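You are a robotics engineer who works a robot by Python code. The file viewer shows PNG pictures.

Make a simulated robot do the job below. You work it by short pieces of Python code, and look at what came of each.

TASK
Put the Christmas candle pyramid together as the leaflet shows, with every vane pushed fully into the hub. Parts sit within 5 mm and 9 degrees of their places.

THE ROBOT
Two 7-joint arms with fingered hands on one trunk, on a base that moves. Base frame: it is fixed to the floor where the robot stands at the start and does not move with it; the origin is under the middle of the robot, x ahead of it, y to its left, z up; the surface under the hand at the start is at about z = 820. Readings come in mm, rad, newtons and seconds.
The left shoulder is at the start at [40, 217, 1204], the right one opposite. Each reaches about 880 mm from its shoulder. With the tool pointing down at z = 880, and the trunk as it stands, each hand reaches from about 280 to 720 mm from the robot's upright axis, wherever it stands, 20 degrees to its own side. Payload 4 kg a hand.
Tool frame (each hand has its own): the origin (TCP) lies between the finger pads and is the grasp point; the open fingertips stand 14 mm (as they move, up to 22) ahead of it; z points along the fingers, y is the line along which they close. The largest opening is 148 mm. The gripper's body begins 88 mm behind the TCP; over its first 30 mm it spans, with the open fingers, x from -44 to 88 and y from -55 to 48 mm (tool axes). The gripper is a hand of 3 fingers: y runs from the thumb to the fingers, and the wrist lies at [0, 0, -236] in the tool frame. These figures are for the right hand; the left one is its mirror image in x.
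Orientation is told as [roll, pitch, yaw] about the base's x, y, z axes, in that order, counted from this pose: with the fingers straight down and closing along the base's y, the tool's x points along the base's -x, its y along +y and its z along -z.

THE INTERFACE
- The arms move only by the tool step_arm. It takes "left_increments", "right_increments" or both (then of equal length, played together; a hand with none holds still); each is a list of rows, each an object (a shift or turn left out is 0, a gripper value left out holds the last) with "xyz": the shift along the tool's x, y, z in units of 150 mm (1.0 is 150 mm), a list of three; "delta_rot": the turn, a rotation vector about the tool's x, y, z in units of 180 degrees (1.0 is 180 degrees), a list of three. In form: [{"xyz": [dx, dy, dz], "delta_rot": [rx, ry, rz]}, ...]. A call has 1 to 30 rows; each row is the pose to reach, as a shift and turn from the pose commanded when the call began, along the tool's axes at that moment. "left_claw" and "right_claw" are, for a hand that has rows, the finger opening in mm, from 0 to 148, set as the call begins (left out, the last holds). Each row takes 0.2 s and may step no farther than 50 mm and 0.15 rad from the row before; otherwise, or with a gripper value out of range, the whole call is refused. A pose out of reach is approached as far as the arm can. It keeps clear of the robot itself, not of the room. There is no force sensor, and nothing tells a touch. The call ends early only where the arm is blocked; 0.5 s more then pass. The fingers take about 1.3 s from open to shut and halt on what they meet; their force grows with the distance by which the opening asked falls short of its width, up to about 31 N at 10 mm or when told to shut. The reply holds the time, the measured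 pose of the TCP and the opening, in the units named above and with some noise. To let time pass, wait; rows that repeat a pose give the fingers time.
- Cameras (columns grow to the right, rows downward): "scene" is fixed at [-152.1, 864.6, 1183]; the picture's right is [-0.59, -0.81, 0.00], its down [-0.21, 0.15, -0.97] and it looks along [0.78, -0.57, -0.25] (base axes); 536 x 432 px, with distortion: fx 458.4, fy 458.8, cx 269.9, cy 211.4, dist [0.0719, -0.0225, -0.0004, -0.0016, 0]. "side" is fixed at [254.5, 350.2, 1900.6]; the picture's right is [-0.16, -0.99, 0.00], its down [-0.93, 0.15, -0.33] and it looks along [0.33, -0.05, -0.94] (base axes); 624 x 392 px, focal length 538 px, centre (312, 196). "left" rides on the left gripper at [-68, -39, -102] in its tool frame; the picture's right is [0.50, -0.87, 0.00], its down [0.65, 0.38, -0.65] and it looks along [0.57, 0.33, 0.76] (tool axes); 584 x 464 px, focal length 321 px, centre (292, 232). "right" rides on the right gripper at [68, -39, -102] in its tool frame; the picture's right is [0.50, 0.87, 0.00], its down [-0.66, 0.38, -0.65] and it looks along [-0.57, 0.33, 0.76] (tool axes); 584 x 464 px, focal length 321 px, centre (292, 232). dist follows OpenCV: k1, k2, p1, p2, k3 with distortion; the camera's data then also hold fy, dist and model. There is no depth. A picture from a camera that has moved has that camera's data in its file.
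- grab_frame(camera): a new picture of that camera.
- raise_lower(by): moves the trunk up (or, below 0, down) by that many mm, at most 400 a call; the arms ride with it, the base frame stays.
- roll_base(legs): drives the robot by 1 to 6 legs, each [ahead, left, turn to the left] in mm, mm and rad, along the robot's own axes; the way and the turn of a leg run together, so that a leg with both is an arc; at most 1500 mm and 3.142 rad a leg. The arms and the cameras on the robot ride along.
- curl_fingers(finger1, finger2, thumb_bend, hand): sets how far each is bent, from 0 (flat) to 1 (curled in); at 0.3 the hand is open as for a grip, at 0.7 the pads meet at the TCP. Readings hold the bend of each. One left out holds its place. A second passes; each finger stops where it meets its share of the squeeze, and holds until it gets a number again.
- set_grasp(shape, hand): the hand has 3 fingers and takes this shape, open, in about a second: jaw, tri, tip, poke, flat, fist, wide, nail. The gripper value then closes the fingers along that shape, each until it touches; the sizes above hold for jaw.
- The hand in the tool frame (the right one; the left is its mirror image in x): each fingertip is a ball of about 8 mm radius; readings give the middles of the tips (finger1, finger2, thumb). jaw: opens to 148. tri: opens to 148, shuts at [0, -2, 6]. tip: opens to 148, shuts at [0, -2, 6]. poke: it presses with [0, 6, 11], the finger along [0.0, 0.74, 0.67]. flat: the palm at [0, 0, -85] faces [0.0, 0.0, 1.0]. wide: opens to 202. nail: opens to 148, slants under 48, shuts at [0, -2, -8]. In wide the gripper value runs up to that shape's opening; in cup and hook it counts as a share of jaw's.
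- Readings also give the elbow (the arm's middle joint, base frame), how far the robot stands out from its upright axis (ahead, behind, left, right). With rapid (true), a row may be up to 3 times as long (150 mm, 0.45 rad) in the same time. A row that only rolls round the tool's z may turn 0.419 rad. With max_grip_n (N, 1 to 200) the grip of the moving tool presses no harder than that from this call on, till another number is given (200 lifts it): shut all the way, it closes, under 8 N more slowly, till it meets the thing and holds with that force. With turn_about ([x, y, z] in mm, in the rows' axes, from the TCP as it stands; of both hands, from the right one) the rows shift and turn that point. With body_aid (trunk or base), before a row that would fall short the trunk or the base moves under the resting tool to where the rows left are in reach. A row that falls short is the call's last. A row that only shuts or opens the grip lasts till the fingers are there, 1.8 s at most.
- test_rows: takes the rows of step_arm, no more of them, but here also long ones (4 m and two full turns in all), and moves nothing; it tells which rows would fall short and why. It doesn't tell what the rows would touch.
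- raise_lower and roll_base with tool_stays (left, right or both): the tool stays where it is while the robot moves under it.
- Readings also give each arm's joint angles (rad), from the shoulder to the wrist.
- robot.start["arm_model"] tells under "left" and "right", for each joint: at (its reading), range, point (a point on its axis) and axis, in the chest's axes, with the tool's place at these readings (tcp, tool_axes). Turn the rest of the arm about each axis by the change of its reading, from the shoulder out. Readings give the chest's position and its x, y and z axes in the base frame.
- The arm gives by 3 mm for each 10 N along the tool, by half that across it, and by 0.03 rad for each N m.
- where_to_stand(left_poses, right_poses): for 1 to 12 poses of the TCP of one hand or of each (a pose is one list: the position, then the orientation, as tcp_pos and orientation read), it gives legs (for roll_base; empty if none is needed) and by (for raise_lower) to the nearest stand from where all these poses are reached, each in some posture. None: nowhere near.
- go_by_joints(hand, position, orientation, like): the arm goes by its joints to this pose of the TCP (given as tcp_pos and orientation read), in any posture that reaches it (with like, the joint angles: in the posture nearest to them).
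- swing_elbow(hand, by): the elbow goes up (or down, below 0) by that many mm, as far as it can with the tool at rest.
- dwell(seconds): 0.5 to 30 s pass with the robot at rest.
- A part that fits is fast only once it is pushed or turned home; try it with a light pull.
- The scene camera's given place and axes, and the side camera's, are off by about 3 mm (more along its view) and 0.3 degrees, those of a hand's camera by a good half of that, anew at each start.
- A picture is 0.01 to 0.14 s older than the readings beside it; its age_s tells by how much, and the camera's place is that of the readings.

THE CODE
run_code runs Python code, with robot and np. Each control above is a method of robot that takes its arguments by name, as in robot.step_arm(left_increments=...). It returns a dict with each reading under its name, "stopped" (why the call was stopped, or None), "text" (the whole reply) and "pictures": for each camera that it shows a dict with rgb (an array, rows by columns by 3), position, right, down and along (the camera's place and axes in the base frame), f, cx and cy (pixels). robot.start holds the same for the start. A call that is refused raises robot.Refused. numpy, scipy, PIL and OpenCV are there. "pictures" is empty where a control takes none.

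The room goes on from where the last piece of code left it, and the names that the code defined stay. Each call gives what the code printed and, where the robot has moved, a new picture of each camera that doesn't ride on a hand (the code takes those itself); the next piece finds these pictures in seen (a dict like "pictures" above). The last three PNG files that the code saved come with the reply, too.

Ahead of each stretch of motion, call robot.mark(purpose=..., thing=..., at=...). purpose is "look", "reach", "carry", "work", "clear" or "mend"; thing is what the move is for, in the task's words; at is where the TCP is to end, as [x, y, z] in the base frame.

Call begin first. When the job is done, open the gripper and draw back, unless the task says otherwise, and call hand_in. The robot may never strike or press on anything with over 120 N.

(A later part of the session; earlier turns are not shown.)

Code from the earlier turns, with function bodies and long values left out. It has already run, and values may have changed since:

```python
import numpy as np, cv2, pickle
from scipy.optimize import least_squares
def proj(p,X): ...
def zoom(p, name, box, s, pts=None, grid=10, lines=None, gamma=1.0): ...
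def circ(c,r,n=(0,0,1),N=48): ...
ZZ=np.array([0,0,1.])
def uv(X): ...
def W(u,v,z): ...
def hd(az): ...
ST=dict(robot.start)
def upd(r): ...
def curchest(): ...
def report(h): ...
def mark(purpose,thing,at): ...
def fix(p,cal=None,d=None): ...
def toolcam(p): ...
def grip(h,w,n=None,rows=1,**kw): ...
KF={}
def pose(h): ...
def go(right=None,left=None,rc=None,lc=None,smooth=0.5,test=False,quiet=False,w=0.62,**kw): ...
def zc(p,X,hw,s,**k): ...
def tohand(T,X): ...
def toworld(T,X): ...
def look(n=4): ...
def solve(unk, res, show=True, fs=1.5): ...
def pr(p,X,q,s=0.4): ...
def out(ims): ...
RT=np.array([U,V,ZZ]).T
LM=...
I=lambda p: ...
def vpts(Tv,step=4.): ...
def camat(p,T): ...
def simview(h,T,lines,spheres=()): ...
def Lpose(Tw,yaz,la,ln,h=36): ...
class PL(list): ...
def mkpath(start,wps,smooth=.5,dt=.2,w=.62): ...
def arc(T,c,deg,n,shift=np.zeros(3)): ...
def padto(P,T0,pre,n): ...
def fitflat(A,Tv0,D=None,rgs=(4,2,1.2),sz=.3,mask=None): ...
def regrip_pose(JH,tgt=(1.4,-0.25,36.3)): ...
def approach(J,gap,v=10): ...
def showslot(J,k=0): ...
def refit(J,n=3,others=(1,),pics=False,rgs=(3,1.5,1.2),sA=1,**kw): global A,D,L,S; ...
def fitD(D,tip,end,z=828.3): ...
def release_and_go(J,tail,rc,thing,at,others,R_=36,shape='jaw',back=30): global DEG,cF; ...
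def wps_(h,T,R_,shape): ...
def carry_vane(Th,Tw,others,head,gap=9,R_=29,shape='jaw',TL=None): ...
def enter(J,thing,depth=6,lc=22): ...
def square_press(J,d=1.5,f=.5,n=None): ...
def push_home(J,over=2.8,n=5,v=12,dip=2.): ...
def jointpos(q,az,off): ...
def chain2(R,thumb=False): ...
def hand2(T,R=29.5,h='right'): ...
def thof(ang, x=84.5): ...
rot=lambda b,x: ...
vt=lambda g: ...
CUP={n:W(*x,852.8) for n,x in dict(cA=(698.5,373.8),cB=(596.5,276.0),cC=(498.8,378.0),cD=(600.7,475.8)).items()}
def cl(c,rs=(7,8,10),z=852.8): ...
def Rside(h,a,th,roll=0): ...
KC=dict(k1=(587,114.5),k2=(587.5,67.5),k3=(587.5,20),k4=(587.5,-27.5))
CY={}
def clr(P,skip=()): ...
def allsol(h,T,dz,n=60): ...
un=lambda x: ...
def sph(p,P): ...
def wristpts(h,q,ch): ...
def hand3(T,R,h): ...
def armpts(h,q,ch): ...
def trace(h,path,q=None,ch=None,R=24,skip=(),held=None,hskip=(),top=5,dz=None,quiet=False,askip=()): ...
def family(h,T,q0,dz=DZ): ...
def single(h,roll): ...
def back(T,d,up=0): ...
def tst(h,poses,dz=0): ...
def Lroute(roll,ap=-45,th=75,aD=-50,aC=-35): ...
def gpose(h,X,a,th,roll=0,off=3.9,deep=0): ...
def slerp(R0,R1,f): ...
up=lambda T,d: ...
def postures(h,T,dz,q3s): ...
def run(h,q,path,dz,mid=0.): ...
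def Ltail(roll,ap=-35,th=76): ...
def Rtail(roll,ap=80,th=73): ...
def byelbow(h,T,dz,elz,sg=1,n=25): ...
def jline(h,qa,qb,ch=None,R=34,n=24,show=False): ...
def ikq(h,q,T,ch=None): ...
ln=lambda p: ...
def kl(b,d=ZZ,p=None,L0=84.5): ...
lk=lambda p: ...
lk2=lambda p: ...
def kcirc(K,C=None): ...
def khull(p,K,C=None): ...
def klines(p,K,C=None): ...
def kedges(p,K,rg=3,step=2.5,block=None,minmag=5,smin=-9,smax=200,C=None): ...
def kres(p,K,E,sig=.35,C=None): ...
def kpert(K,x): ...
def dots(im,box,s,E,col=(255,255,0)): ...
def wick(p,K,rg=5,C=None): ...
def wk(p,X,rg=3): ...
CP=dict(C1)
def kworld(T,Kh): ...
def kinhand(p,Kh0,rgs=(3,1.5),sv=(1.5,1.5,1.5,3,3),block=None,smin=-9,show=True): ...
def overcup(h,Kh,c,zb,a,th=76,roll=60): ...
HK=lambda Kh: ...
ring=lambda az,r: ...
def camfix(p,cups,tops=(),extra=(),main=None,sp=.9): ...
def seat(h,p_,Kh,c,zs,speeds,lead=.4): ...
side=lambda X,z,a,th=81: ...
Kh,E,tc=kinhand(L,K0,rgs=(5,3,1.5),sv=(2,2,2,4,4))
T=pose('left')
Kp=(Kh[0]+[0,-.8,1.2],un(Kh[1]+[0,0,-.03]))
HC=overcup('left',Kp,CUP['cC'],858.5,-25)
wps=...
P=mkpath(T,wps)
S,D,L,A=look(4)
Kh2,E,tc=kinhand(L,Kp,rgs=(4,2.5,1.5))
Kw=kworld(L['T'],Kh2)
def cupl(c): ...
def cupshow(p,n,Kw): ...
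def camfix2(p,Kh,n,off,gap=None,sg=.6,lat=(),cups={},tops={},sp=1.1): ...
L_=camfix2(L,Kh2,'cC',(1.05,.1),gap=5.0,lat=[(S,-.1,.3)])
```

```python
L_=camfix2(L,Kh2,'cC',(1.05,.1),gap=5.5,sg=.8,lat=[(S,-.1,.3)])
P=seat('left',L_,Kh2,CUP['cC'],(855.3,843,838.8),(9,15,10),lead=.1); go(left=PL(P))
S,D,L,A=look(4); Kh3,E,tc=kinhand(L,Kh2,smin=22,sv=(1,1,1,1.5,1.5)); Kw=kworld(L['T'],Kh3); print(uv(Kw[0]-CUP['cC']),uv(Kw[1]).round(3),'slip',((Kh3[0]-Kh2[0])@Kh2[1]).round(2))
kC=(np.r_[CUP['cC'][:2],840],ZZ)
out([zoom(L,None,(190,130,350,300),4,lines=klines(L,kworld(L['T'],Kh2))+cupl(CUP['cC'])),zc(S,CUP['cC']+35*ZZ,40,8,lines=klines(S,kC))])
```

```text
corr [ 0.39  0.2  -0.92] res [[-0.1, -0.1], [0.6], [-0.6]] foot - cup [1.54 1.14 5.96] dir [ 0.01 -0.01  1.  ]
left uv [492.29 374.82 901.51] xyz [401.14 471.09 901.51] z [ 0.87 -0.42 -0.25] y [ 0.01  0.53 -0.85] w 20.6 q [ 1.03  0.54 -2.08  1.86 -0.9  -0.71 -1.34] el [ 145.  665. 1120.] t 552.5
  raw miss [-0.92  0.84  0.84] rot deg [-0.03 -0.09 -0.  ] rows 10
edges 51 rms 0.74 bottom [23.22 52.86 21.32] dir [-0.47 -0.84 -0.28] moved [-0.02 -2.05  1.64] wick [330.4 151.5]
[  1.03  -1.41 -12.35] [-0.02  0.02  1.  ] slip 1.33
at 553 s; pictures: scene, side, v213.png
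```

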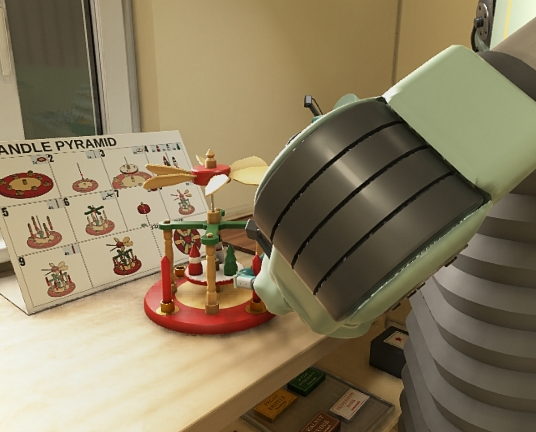

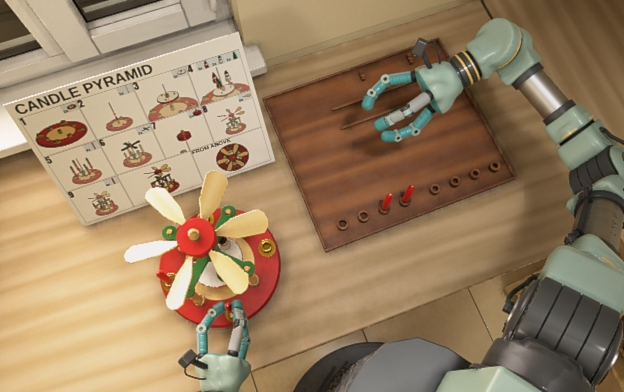

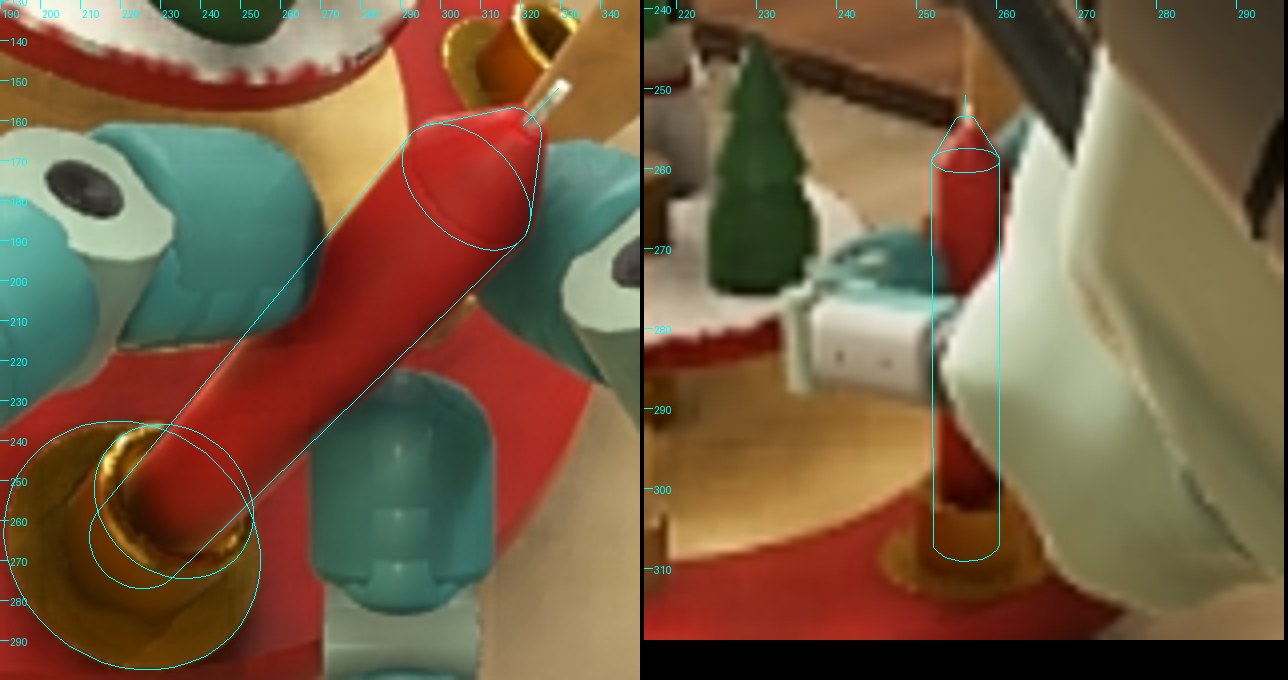

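```python
CY['kC']=(*uv(CUP['cC'])[:2],7,839,936); DZ=-70
TL=pose('left'); T=pose('right')
Lp=(W(425,305,1020),Rside('left',-25,70,60)); wL=[(*back(TL,34,3),70),(W(432,380,950),TL[1],150),(*Lp,160)]; PLp=[TL]*2+mkpath(TL,wL)
QL=trace('left',PLp[2:],R=34,top=6); ch=(curchest()[0]+DZ*ZZ,curchest()[1]); trace('left',[up(Lp,DZ)],q=QL[-1],ch=ch,R=34)
G4=gpose('right',W(*KC['k4'],888),72,77,60,off=5); P4=back(G4,24,8)
wR=[(W(640,-70,1005),slerp(T[1],P4[1],.6),160),(*up(P4,-DZ),120)]; PRp=mkpath(T,wR); QR=trace('right',PRp,R=34)
trace('right',[P4,G4],q=QR[-1],ch=ch,R=34,top=7)
GA=gpose('right',np.r_[CUP['cA'][:2],901],114,74,60,off=5); G3=gpose('right',W(*KC['k3'],888),72,77,60,off=5); GB=gpose('right',np.r_[CUP['cB'][:2],901],100,75,60,off=5)
tail=[G4,up(G4,38),(W(665,120,928),slerp(G4[1],GA[1],.6)),(W(715,290,925),GA[1]),up(GA,20),GA,back(GA,40),(W(712,260,915),GA[1]),(W(670,80,925),slerp(G4[1],GA[1],.5)),back(G3,70,25),G3,up(G3,40),back(GB,50,24),up(GB,20),GB,back(GB,60)]
path=mkpath(P4,[(*x,150) for x in tail]); Q=trace('right',path,q=QR[-1],ch=ch,R=20,skip=('k3','k4'),askip=('k3','k4'),top=9); print(Q[::6].round(2))
print(tst('right',[w[:2] for w in wR]+[up(x,-DZ) for x in tail])[:300]); n=max(len(PLp),len(PRp)); go(left=padto(PLp,TL,0,n),right=padto(PRp,T,0,n),test=True)
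pl=camat(L,up(Lp,DZ)); print([(k,proj(pl,CUP[k])[0].round()) for k in CUP],uv(pl['position']).round())
```

```text
left 10 clear: [('hand:kC', 6, 1), ('hand:cC', 15, 0), ('hand:base', 22, 0), ('hand:postC', 26, 0), ('hand:vanes', 26, 8), ('hand:figs', 29, 0)] 
    q [ 1.06  0.56 -1.95  2.46 -0.07 -1.15 -1.97] el [ 154.  667. 1133.] err 0.0 min j5-7 [-0.96 -1.15 -1.97] max [-0.07 -0.63 -1.35]
left 1 clear: [('hand:kC', 54, 0), ('hand:vanes', 67, 0), ('hand:xendB', 76, 0), ('hand:postB', 80, 0), ('hand:table', 85, 0)] 
    q [ 1.06  0.56 -1.94  2.46 -0.06 -1.15 -1.98] el [ 152.  667. 1062.] err 0.0 min j5-7 [-0.06 -1.15 -1.98] max [-0.06 -1.15 -1.98]
right 9 clear: [('hand:k4', 23, 7), ('hand:k3', 60, 8), ('hand:hp0', 82, 8), ('hand:table', 86, 8), ('hand:hk4', 89, 8)] 
    q [-0.65  0.45  0.91  1.76 -1.53  1.58 -2.47] el [ 226. -236. 1032.] err 0.0 min j5-7 [-1.53  1.58 -2.5 ] max [-1.47  1.72 -2.46]
right 2 clear: [('hand:k4', 7, 1), ('hand:table', 8, 1), ('hand:hk4', 11, 1), ('hand:k3', 22, 1), ('hand:hp1', 23, 1), ('hand:hp0', 31, 1), ('hand:hk3', 34, 1)] 
    q [-0.6   0.43  0.86  1.79 -1.57  1.55 -2.43] el [ 232. -223.  950.] err 0.0 min j5-7 [-1.57  1.55 -2.47] max [-1.54  1.59 -2.43]
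right 51 clear: [('hand:xendA', 10, 17), ('hand:postA', 13, 17), ('hand:table', 17, 0), ('hand:sockA', 23, 18), ('hand:figs', 23, 17), ('hand:leaflet', 23, 18), ('hand:base', 25, 18), ('hand:hk1', 25, 50), ('hand:vanes', 28, 16)] 
    q [-0.07  0.74  0.03  1.78 -1.54  1.26 -2.18] el [ 421. -184.  957.] err 0.0 min j5-7 [-1.68  1.23 -2.62] max [-1.21  1.71 -2.01]
[[-0.63  0.44  0.9   1.77 -1.54  1.58 -2.46]
 [-0.34  0.66  0.59  1.75 -1.6   1.56 -2.3 ]
 [ 0.38  0.74 -0.14  1.31 -1.63  1.66 -2.44]
 [ 0.71  0.54 -0.47  0.97 -1.64  1.62 -2.55]
 [ 0.29  0.88 -0.23  1.33 -1.38  1.52 -2.49]
 [-0.59  0.82  0.53  1.73 -1.22  1.29 -2.42]
 [-0.68  0.49  0.73  1.92 -1.44  1.27 -2.29]
 [-0.3   0.68  0.34  1.95 -1.59  1.27 -2.07]
 [-0.03  0.7  -0.01  1.79 -1.6   1.24 -2.12]]
every row is in reach
right fingertips at the last pose, as now bent (base frame): [[574.0, 353.0, 970.0], [528.0, 325.0, 940.0], [522.0, 339.0, 1001.0]]
12 rows: ok
[('cA', array([ 89., -38.])), ('cB', array([224.,  87.])), ('cC', array([ 82., 175.])), ('cD', array([-134.,   -2.]))] [ 378.  371. 1049.]
at 553 s; pictures: scene, side
```

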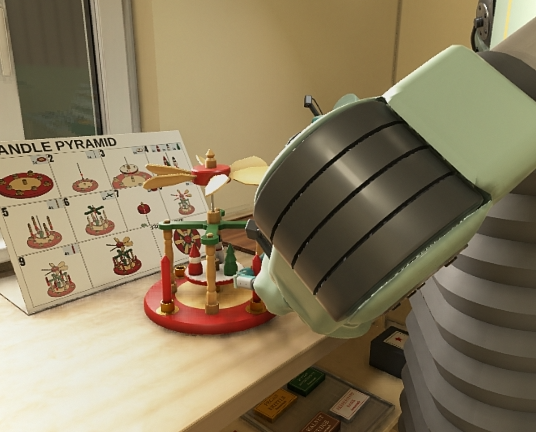

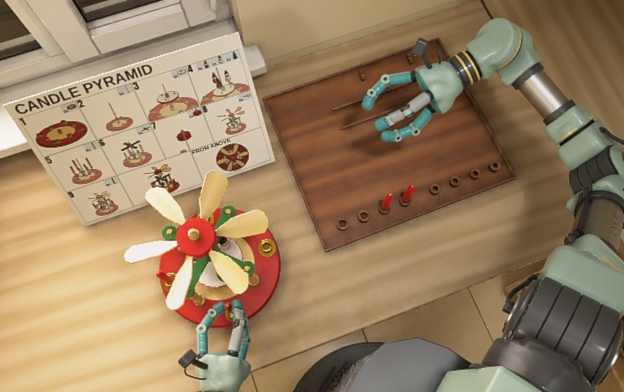

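```python
DZ=-60; wR=[(W(640,-70,1000),slerp(T[1],P4[1],.6),160),(*up(P4,-DZ),120)]; PRp=mkpath(T,wR); trace('right',PRp,R=35); n=max(len(PLp),len(PRp))
mark('clear','second candle',Lp[0])
go(left=padto(PLp,TL,0,n),right=padto(PRp,T,n-len(PRp),n),lc=52)
S,D,L,A=look(3); k4=(W(*KC['k4'],826.4),ZZ); k3=(W(*KC['k3'],826.4),ZZ)
out([I(L),zoom(A,None,(150,100,450,350),2,lines=klines(A,k4)+klines(A,k3))])
```

```text
right 10 clear: [('hand:k4', 17, 7), ('hand:k3', 59, 8), ('hand:hp0', 73, 9), ('hand:table', 76, 9), ('hand:hk4', 79, 9)] 
    q [-0.64  0.44  0.89  1.74 -1.53  1.58 -2.5 ] el [ 227. -234. 1030.] err 0.0 min j5-7 [-1.53  1.58 -2.52] max [-1.47  1.72 -2.46]
right uv [574.03 -53.13 956.19] xyz [572.17  70.38 956.19] z [ 0.3   0.93 -0.22] y [ 0.41 -0.34 -0.85] w 56.0 q [-0.66  0.46  0.87  1.72 -1.48  1.56 -2.52] el [ 223. -240. 1039.] t 557.5
  raw miss [ 0.22  0.33 -1.21] rot deg [ 0.32  0.08 -0.05] rows 12
left uv [ 424.16  304.48 1018.19] xyz [ 349.56  387.86 1018.19] z [ 0.85 -0.4  -0.34] y [-0.06  0.58 -0.81] w 52.7 q [ 1.18  0.5  -2.11  2.46 -0.12 -1.24 -1.79] el [ 180.  666. 1160.] t 557.5
  raw miss [-0.9  -0.56 -1.96] rot deg [-0.06 -0.13 -0.04] rows 12
at 557 s; pictures: scene, side, v214.png
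```

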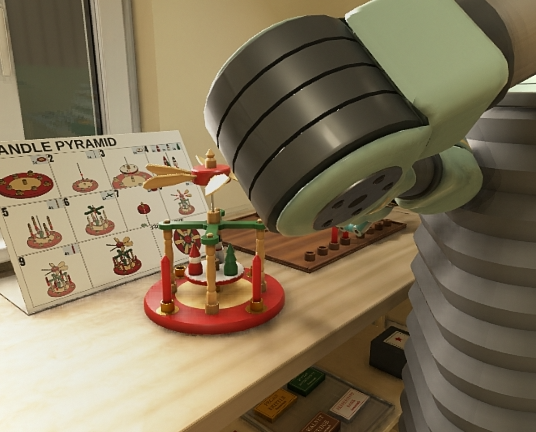

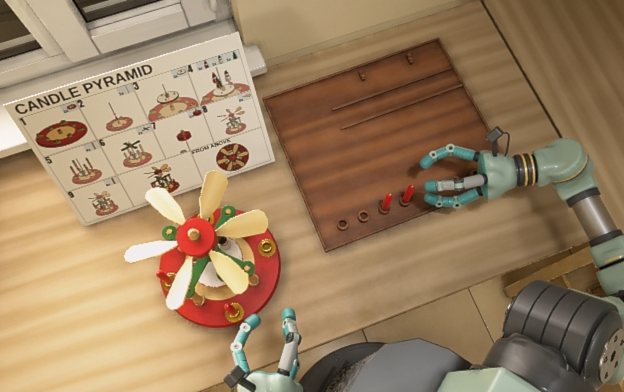

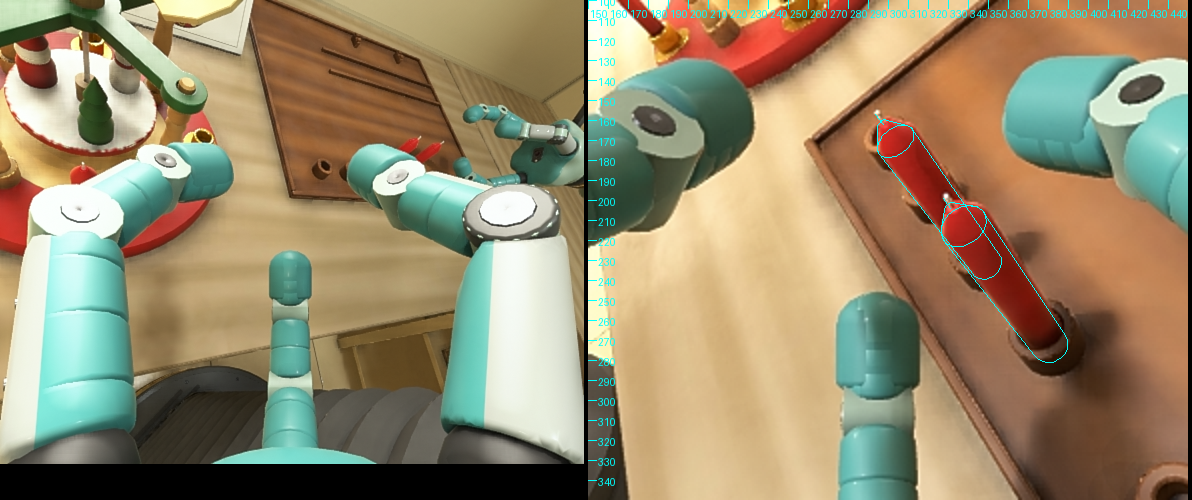

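```python
mark('reach','third candle',G4[0])
r=robot.raise_lower(by=DZ); upd(r); KF.pop('left',None); KF.pop('right',None); report('right'); report('left')
S,D,L,A=look(4)
out([I(L),zoom(A,None,(200,80,420,290),4,lines=klines(A,k4)+klines(A,k3)+[circ(W(*KC['k4'],841.5),12)])]); print(ST['right_fingertips'])
```

```text
right uv [573.98 -52.45 896.3 ] xyz [571.98  71.03 896.3 ] z [ 0.3   0.93 -0.22] y [ 0.41 -0.34 -0.85] w 56.0 q [-0.66  0.46  0.87  1.72 -1.48  1.56 -2.52] el [ 227. -237.  977.] t 558.9
left uv [424.27 305.53 959.96] xyz [349.44 388.9  959.96] z [ 0.85 -0.4  -0.34] y [-0.05  0.58 -0.81] w 52.7 q [ 1.19  0.49 -2.12  2.46 -0.13 -1.25 -1.77] el [ 185.  668. 1102.] t 558.9
[[31.2, 17.9, 5.8], [-31.1, 17.7, 5.6], [0.6, -35.7, 5.4]]
at 559 s; pictures: scene, side, v215.png
```

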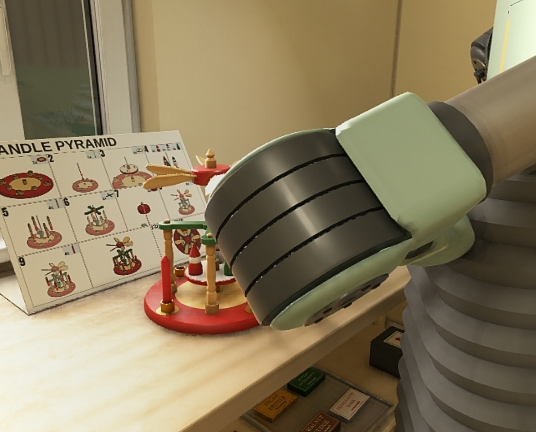

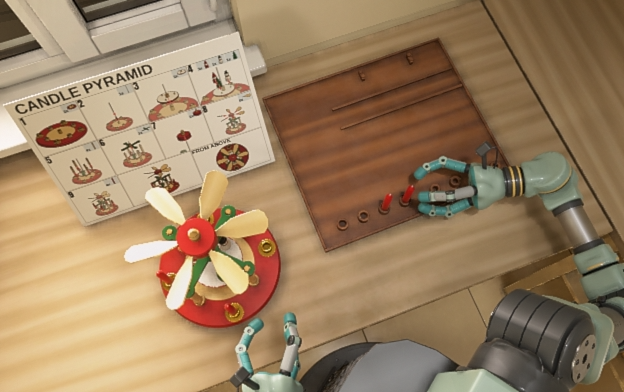

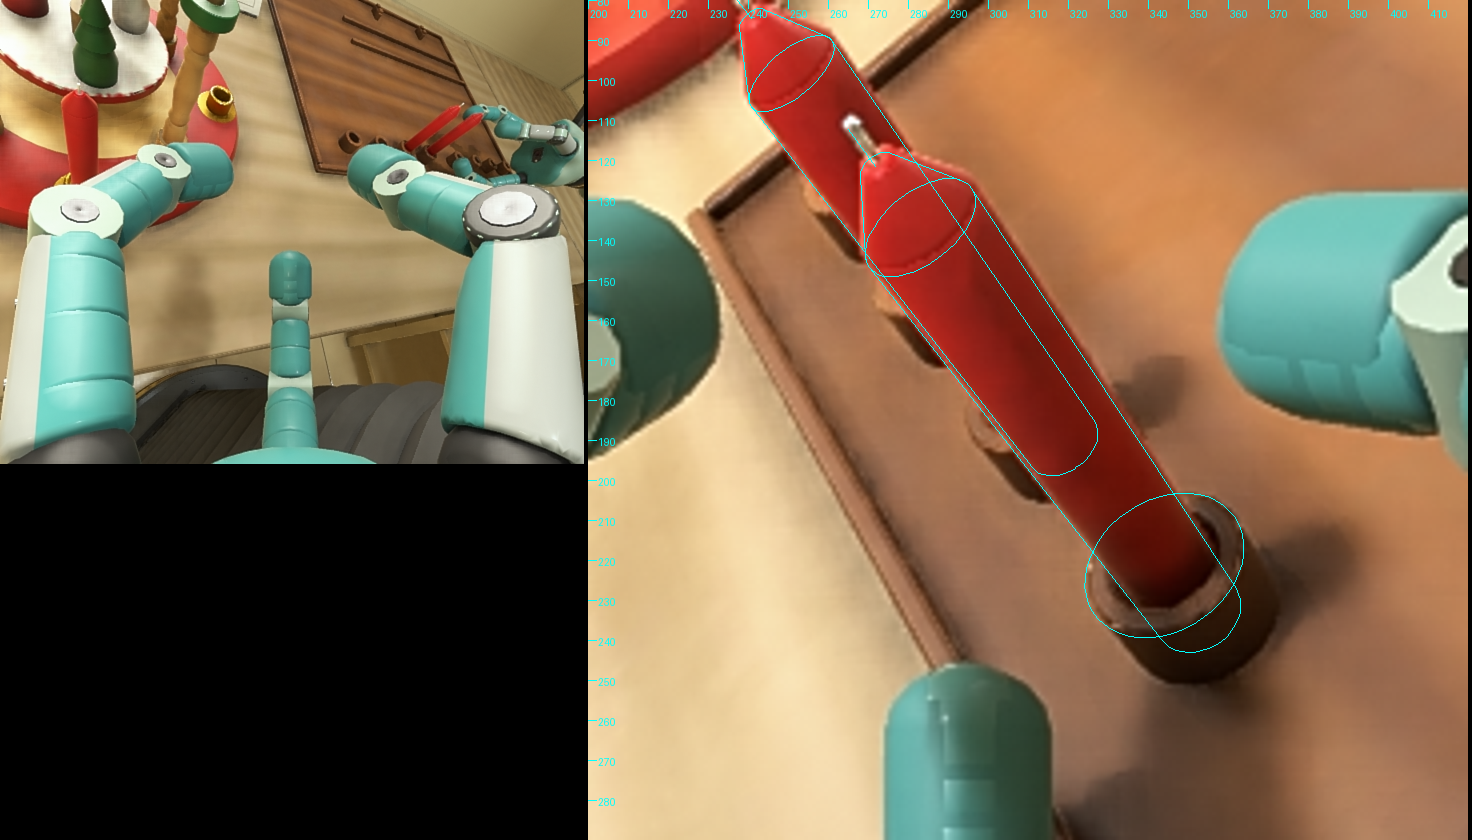

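```python
G4=gpose('right',W(*KC['k4'],888.3)+.5*hd(50),72,77,60,off=5)
go(right=[(*G4,45)],smooth=.3)
grip('right',17,4)
mark('carry','third candle',GA[0])
T=pose('right'); T_gr=T; go(right=[(*up(T,18),40),(*up(T,34),70)],smooth=.3); print(ST['right_fingertips'])
S,D,L,A=look(4); K0=(tohand(T_gr,W(*KC['k4'],826.4))[0]+[0,0,1.],un(T_gr[1].T@ZZ+[0,0,-.03])); Kh,E,tc=kinhand(A,K0,rgs=(5,3,1.5),sv=(2,2,2,4,4)); Kw=kworld(A['T'],Kh); print(uv(Kw[0]),uv(Kw[1]).round(3))
bl=(235,130,385,290); out([dots(zoom(A,None,bl,6,lines=klines(A,Kw)),bl,6,E),zc(L,Kw[0]+45*ZZ,45,10,lines=klines(L,Kw))])
```

```text
right uv [581.05 -30.7  889.46] xyz [574.25  93.79 889.46] z [ 0.3   0.93 -0.22] y [ 0.42 -0.34 -0.84] w 56.0 q [-0.62  0.45  0.82  1.74 -1.51  1.51 -2.48] el [ 230. -228.  970.] t 560.1
  raw miss [-0.85 -0.77 -0.31] rot deg [-0.03 -0.19  0.02] rows 5
right width 19.9 tips [[15.8, 9.0, 5.6], [-12.0, 6.7, 3.9], [-0.8, -17.2, 4.9]] bend [0.65, 0.68, 0.65] t 561.7
right uv [581.73 -31.01 923.19] xyz [574.98  93.63 923.19] z [ 0.3   0.93 -0.22] y [ 0.42 -0.34 -0.84] w 19.5 q [-0.65  0.47  0.88  1.83 -1.5   1.49 -2.37] el [ 229. -235.  977.] t 563.2
  raw miss [ 1.59 -0.14 -0.43] rot deg [-0.01 -0.02  0.06] rows 5
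[[15.1, 9.1, 4.4], [-12.0, 6.0, 5.2], [-0.1, -16.7, 4.0]]
edges 101 rms 0.64 bottom [-24.93  51.83  22.5 ] dir [ 0.5  -0.82 -0.29] moved [ 0.7  -2.66  1.25] wick [259.5 135.6]
[588.8  -23.8  862.26] [-0.   -0.07  1.  ]
at 563 s; pictures: scene, side, v216.png
```

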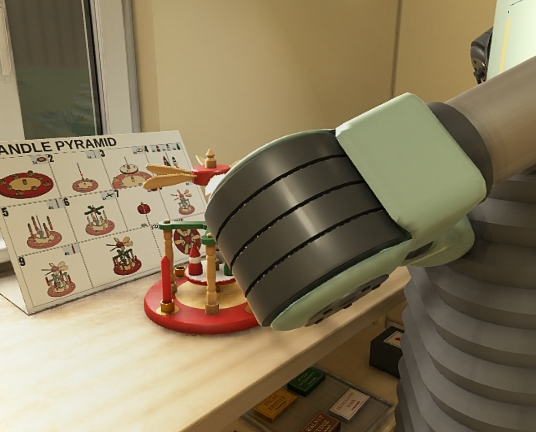

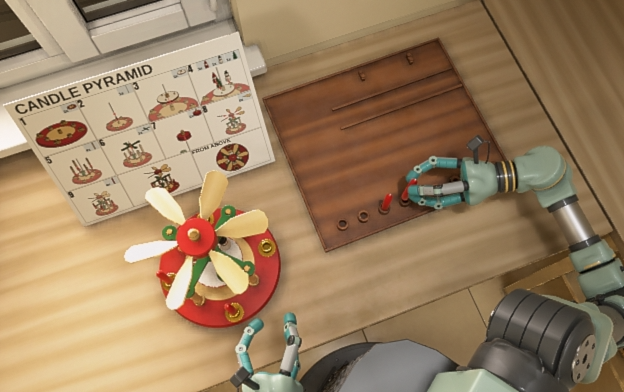

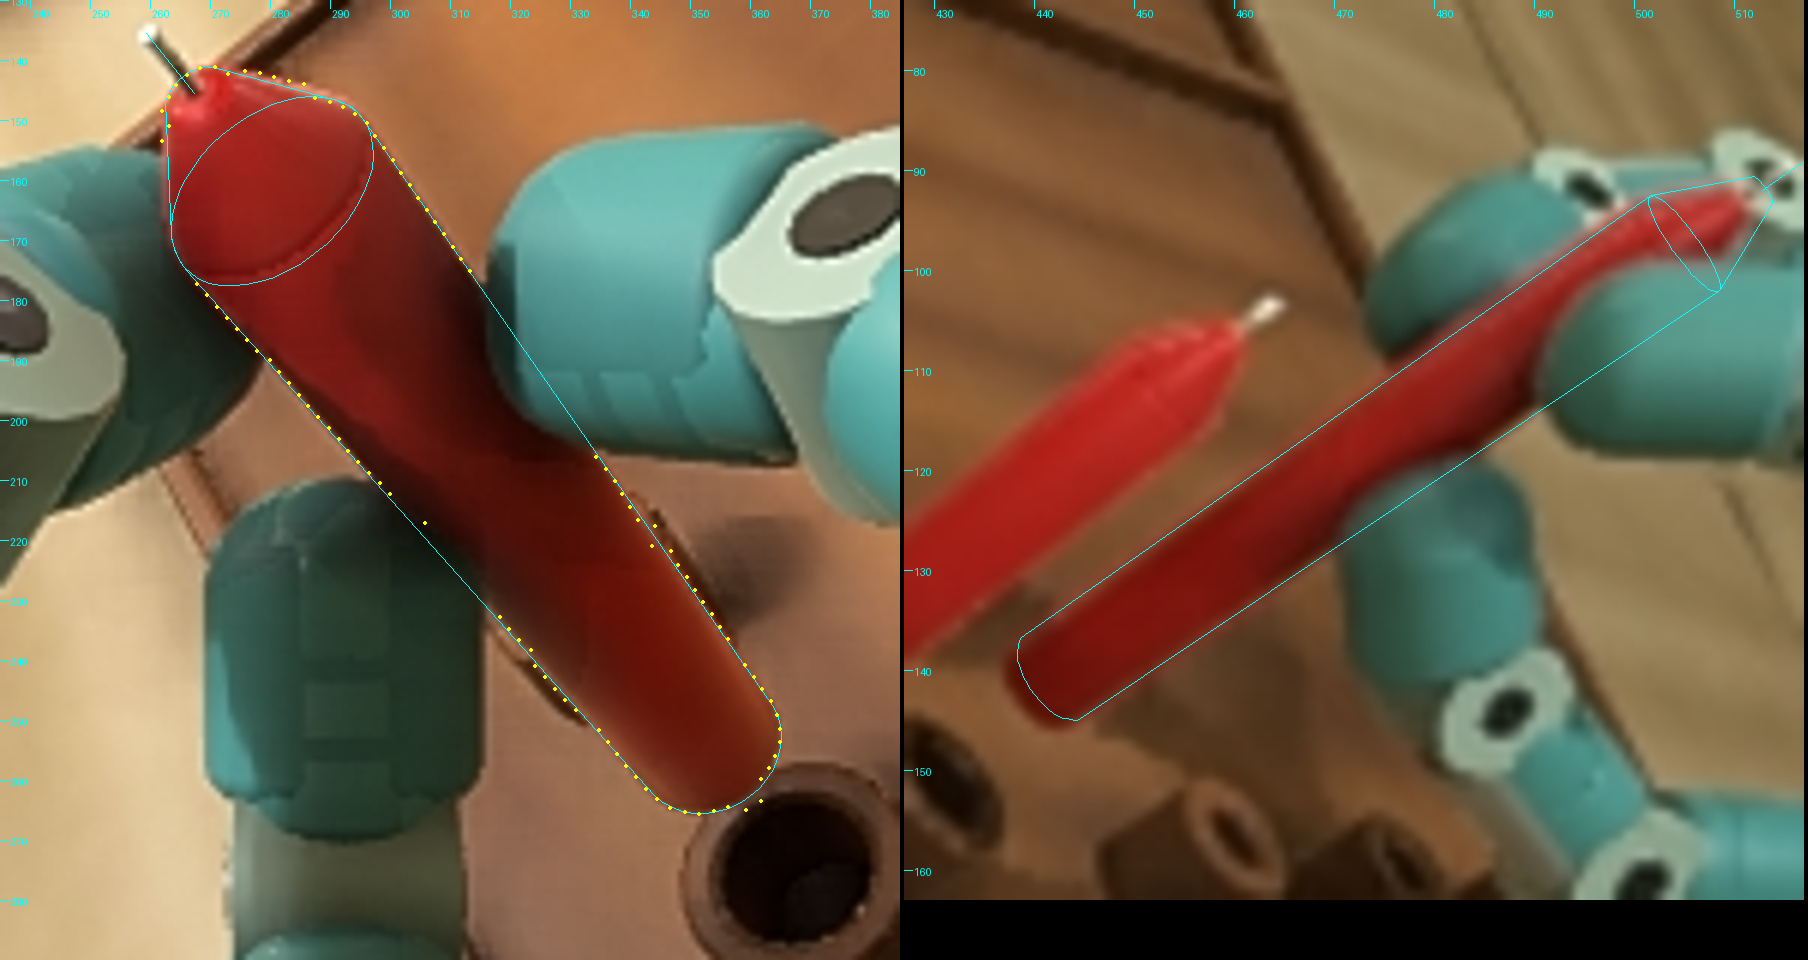

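```python
for r_ in (6.8,6.9,7.0):
    CP.update(r=r_,rb=r_-.8); Kx,_,_=kinhand(A,Kh,rgs=(2,1.5),sv=(3,3,3,4,4),show=False); Kw=kworld(A['T'],Kx); print(r_,uv(Kw[0]),uv(Kw[1]).round(3),proj(L,Kw[0])[0].round(1))
def kin2(p,Kh0,s0,rgs=(3,1.5),sv=(2,2,2,4,4),smin=-9,sa=.5):
    # like kinhand, with the candle's axial place in the hand held near s0 (foot to TCP along the candle) and a free apparent radius
    tc={**p,**toolcam(p)}; Kc=Kh0; C=dict(CP)
    for rg in rgs:
        E=kedges(tc,Kc,rg,smin=smin,C=C); w=wick(tc,Kc,7)
        def f(x):
            K_=kpert(Kh0,x[:5]); C.update(r=6.8+x[5],rb=6+x[5]); return np.r_[kres(tc,K_,E,.4,C),pr(tc,K_[0]+C['Lw']*K_[1],w,.5),x[:5]/np.array(sv),x[5]/.15,((np.array([0,0,5.])-K_[0])@K_[1]-s0)/sa]
        s=least_squares(f,np.zeros(6),loss='soft_l1'); f(s.x); Kc=kpert(Kh0,s.x[:5])
    print('edges',len(E),'rms',np.sqrt((s.fun[:-7]**2).mean()).round(2),'foot',Kc[0].round(2),'dir',Kc[1].round(3),'r',C['r'].round(2),'s',((np.array([0,0,5.])-Kc[0])@Kc[1]).round(2),'wick',w.round(1)); return Kc,E
CP.update(r=6.8,rb=6.0)
s0=toworld(T_gr,[0,0,5])[0][2]-826.4; print('s0',s0)
Kh,E=kin2(A,Kh,s0); Kw=kworld(A['T'],Kh); print(uv(Kw[0]),uv(Kw[1]).round(3))
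del CY['k4']; T=pose('right'); Kp=(Kh[0]+[0,-.4,.7],un(Kh[1]+[0,0,-.015])); oc=lambda X,z,a:overcup('right',Kp,X,z,a,74)
HA=oc(CUP['cA'],859,114); cA_=CUP['cA']
wps=[(*oc(W(640,0,0),872,80),130),(*oc(W(700,140,0),874,100),200),(*oc(cA_+95*hd(294)+10*hd(24),870,114),180),(*oc(cA_+30*hd(294)+5*hd(24),865,114),100),(*up(HA,3),45),(*HA,25)]
P=mkpath(T,wps); Q=trace('right',P,R=19,held=HK(Kh),top=10); print(Q[::3].round(2)); go(right=PL(P),test=True)
trace('right',[up(HA,-20)],q=Q[-1],R=27,top=8)
out([zc(L,Kw[0]+45*ZZ,45,10,lines=klines(L,Kw))])
```

```text
6.8 [588.78 -22.89 861.25] [-0.   -0.07  1.  ] [440.2 141.5]
6.9 [588.77 -22.14 860.28] [-0.   -0.06  1.  ] [439.2 141.9]
7.0 [588.76 -21.43 859.29] [-0.   -0.05  1.  ] [438.3 142.3]
s0 61.8881267862821
edges 101 rms 0.6 foot [-25.98  52.81  24.06] dir [ 0.5  -0.82 -0.28] r 6.86 s 61.62 wick [259.5 135.6]
[588.78 -22.51 860.57] [-0.   -0.06  1.  ]
right 21 clear: [('held:cA', 5, 20), ('hand:xendA', 12, 20), ('hand:postA', 13, 20), ('held:hk4', 19, 0), ('hand:k3', 20, 2), ('hand:leaflet', 20, 12), ('held:base', 20, 20), ('hand:figs', 20, 20), ('hand:vanes', 23, 15), ('held:k3', 26, 1)] 
    q [ 0.73  0.56 -0.55  1.   -1.57  1.54 -2.51] el [ 561.   -2. 1021.] err 0.0 min j5-7 [-1.65  1.5  -2.71] max [-1.52  1.79 -2.33]
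[[-0.63  0.48  0.86  1.83 -1.52  1.5  -2.36]
 [-0.45  0.69  0.69  1.71 -1.56  1.53 -2.33]
 [-0.02  0.84  0.22  1.49 -1.55  1.59 -2.41]
 [ 0.46  0.78 -0.21  1.17 -1.61  1.7  -2.55]
 [ 0.77  0.63 -0.47  0.84 -1.65  1.78 -2.71]
 [ 0.74  0.58 -0.5   0.95 -1.62  1.63 -2.57]
 [ 0.73  0.56 -0.53  1.   -1.59  1.56 -2.51]]
21 rows: ok
right 1 clear: [('hand:xendA', 5, 0), ('hand:postA', 9, 0), ('hand:figs', 15, 0), ('hand:sockA', 15, 0), ('hand:cA', 17, 0), ('hand:base', 17, 0), ('hand:armA7', 24, 0), ('hand:leaflet', 27, 0)] 
    q [ 0.74  0.54 -0.57  0.93 -1.55  1.55 -2.58] el [ 559.    5. 1018.] err 0.0 min j5-7 [-1.55  1.55 -2.58] max [-1.55  1.55 -2.58]
at 563 s; pictures: scene, side, v217.png
```

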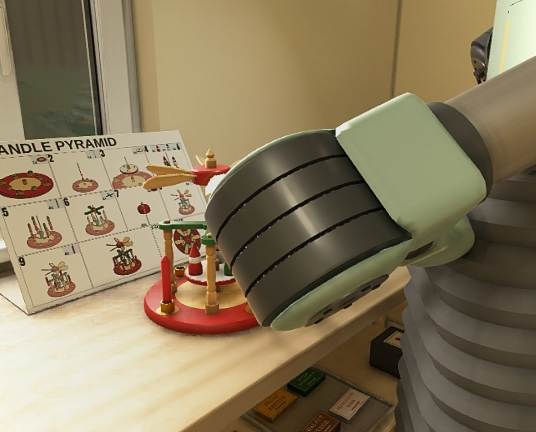

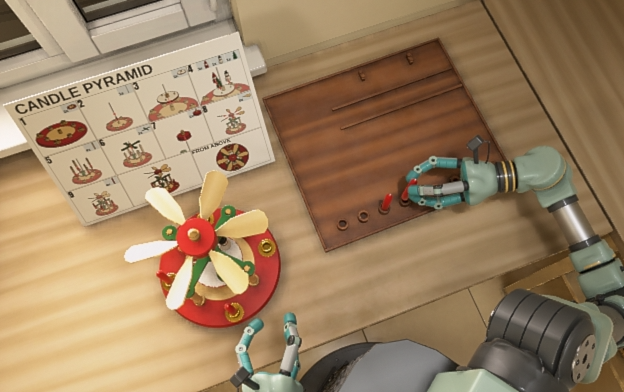

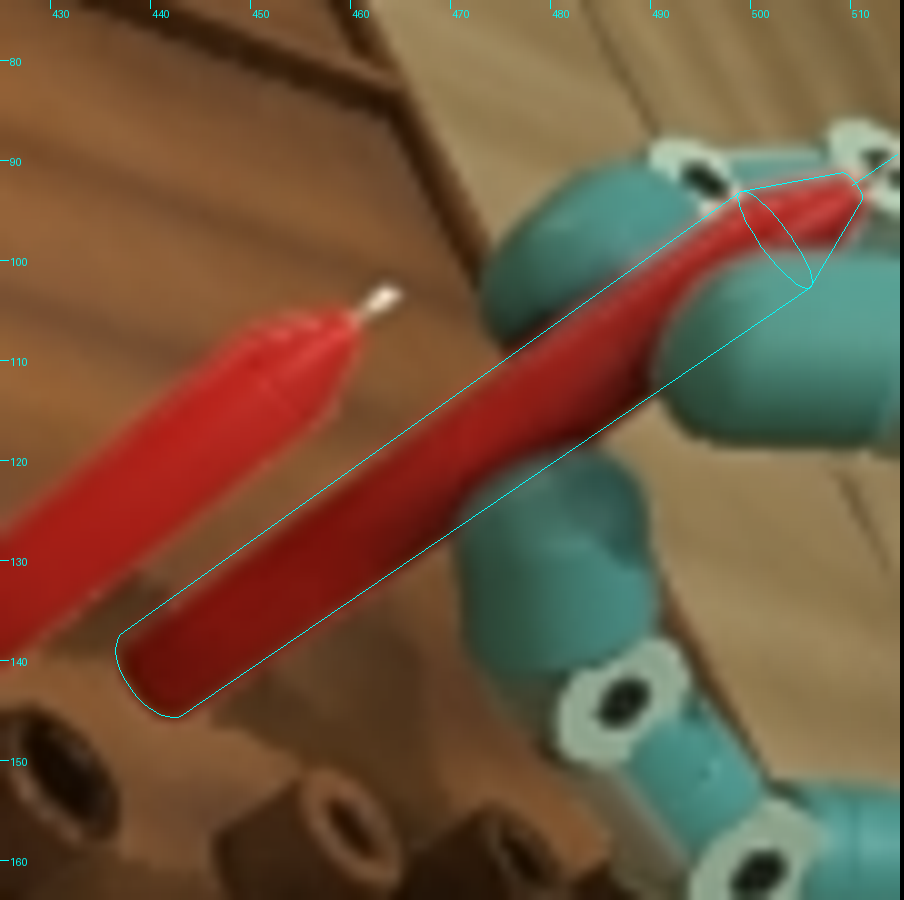

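```python
wps=[(*oc(W(640,-5,0),872,80),130),(*oc(W(695,140,0),874,98),200),(*oc(cA_+95*hd(294)-10*hd(24),870,111),170),(*oc(cA_+30*hd(294)+1*hd(24),865,114),90),(*up(HA,3),45),(*HA,25)]
P=mkpath(T,wps); Q=trace('right',P,R=19,held=HK(Kh),top=10)
go(right=PL(P)); print(ST['right_fingertips'])
S,D,L,A=look(4); Kh2,E=kin2(A,Kp,s0,rgs=(4,2.5,1.5),sa=.7); Kw=kworld(A['T'],Kh2); print(uv(Kw[0]-cA_),uv(Kw[1]).round(3))
out([I(A)]+cupshow(A,'cA',Kw))
out([zc(S,cA_+12*ZZ,18,14,lines=klines(S,Kw)+cupl(cA_)[:1]),zc(S,cA_+12*ZZ,18,14),zoom(A,None,(235,130,385,290),4,lines=klines(A,Kw))])
print([(n,proj(A,X)[0].round(1)) for n,X in {**LM,**CUP}.items()])
```

```text
right 21 clear: [('held:cA', 5, 20), ('hand:xendA', 12, 20), ('hand:postA', 13, 20), ('held:hk4', 20, 0), ('held:base', 20, 20), ('hand:figs', 20, 20), ('hand:k3', 22, 1), ('hand:vanes', 23, 14), ('hand:armA7', 27, 20), ('held:k3', 28, 1)] 
    q [ 0.73  0.55 -0.54  1.   -1.58  1.54 -2.51] el [ 561.   -2. 1020.] err 0.0 min j5-7 [-1.64  1.5  -2.57] max [-1.52  1.68 -2.34]
right uv [695.68 366.19 920.81] xyz [601.7  505.98 920.81] z [-0.38  0.87 -0.3 ] y [ 0.57 -0.03 -0.82] w 20.0 q [ 0.67  0.5  -0.35  1.06 -1.79  1.65 -2.48] el [ 545.    5. 1000.] t 568.5
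  raw miss [-1.04  0.46 -1.18] rot deg [-0.52  0.09 -0.08] rows 21
[[15.1, 9.1, 4.4], [-11.9, 6.5, 3.9], [-0.1, -16.7, 4.0]]
edges 86 rms 1.01 foot [-26.16  53.    24.51] dir [ 0.5  -0.82 -0.29] r 6.82 s 61.99 wick [263.5 138.9]
[-0.82 -0.43  4.46] [0.   0.02 1.  ]
cA model box [339.2 239.2] [376.2 274.5]
[('tA', array([ 65.2, 276.8])), ('tB', array([-46.4, 256.8])), ('tC', array([67.1, 87.3])), ('tD', array([194.2,  29.2])), ('boss', array([ 33.2, 129. ])), ('cA', array([357.3, 256.5])), ('cB', array([174.2, 399.7])), ('cC', array([141.4, 244.9])), ('cD', array([262.4, 139.9]))]
at 568 s; pictures: scene, side, v218.png, v219.png
```

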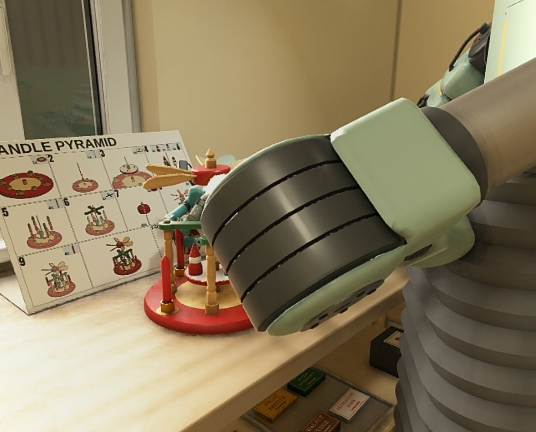

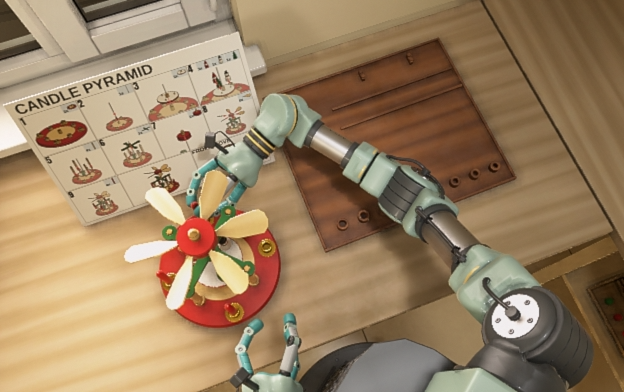

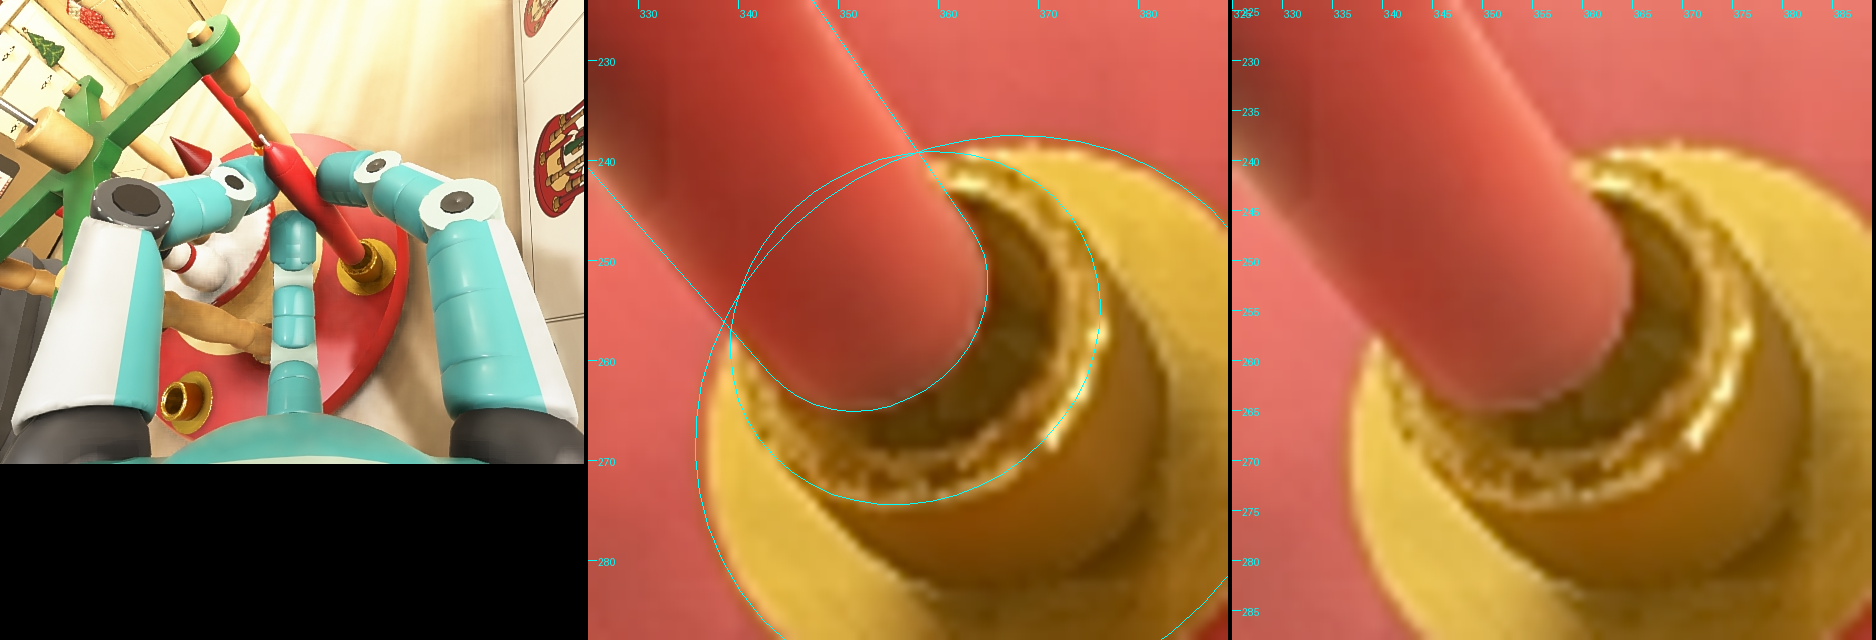

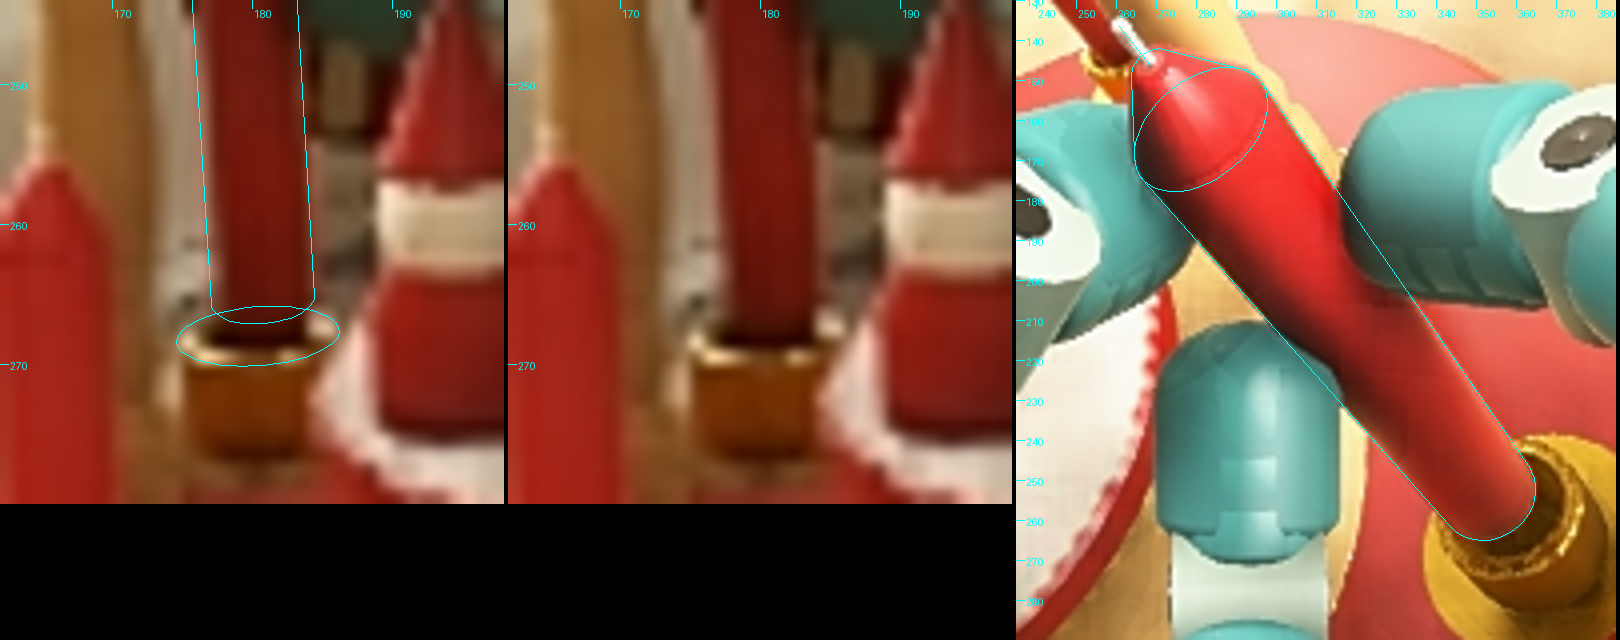

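```python
A_=camfix2(A,Kh2,'cA',(.65,.5),gap=4.1,sg=.8,lat=[(S,0,.3)])
P=seat('right',A_,Kh2,cA_,(855.2,843,838.8),(8,15,10),lead=.1); trace('right',P,R=17.5,top=5); go(right=PL(P))
S,D,L,A=look(4); kA=(np.r_[cA_[:2],840],ZZ)
out([zoom(A,None,(230,120,390,290),4,lines=klines(A,kworld(A['T'],Kh2))+cupl(cA_)),zc(S,cA_+35*ZZ,36,9,lines=klines(S,kA)),zoom(D,None,(180,130,290,240),6)])
```

```text
corr [-0.46  0.33 -0.14] res [[-0.0, -0.0], [0.3], [0.0]] foot - cup [-1.29 -0.1   4.33] dir [0.   0.02 1.  ]
right 10 clear: [('hand:xendA', 5, 6), ('hand:postA', 10, 5), ('arm:k3', 17, 0), ('hand:sockA', 18, 9), ('hand:base', 19, 9)] 
    q [ 0.72  0.53 -0.52  0.95 -1.59  1.56 -2.57] el [ 557.    4. 1011.] err 0.0 min j5-7 [-1.76  1.56 -2.57] max [-1.59  1.64 -2.5 ]
right uv [696.55 365.63 902.19] xyz [602.67 505.62 902.19] z [-0.38  0.88 -0.28] y [ 0.57 -0.01 -0.82] w 19.9 q [ 0.68  0.48 -0.36  0.97 -1.76  1.66 -2.58] el [ 549.   12. 1001.] t 570.6
  raw miss [ 0.47  0.33 -0.1 ] rot deg [0.13 0.12 0.15] rows 10
at 571 s; pictures: scene, side, v220.png
```

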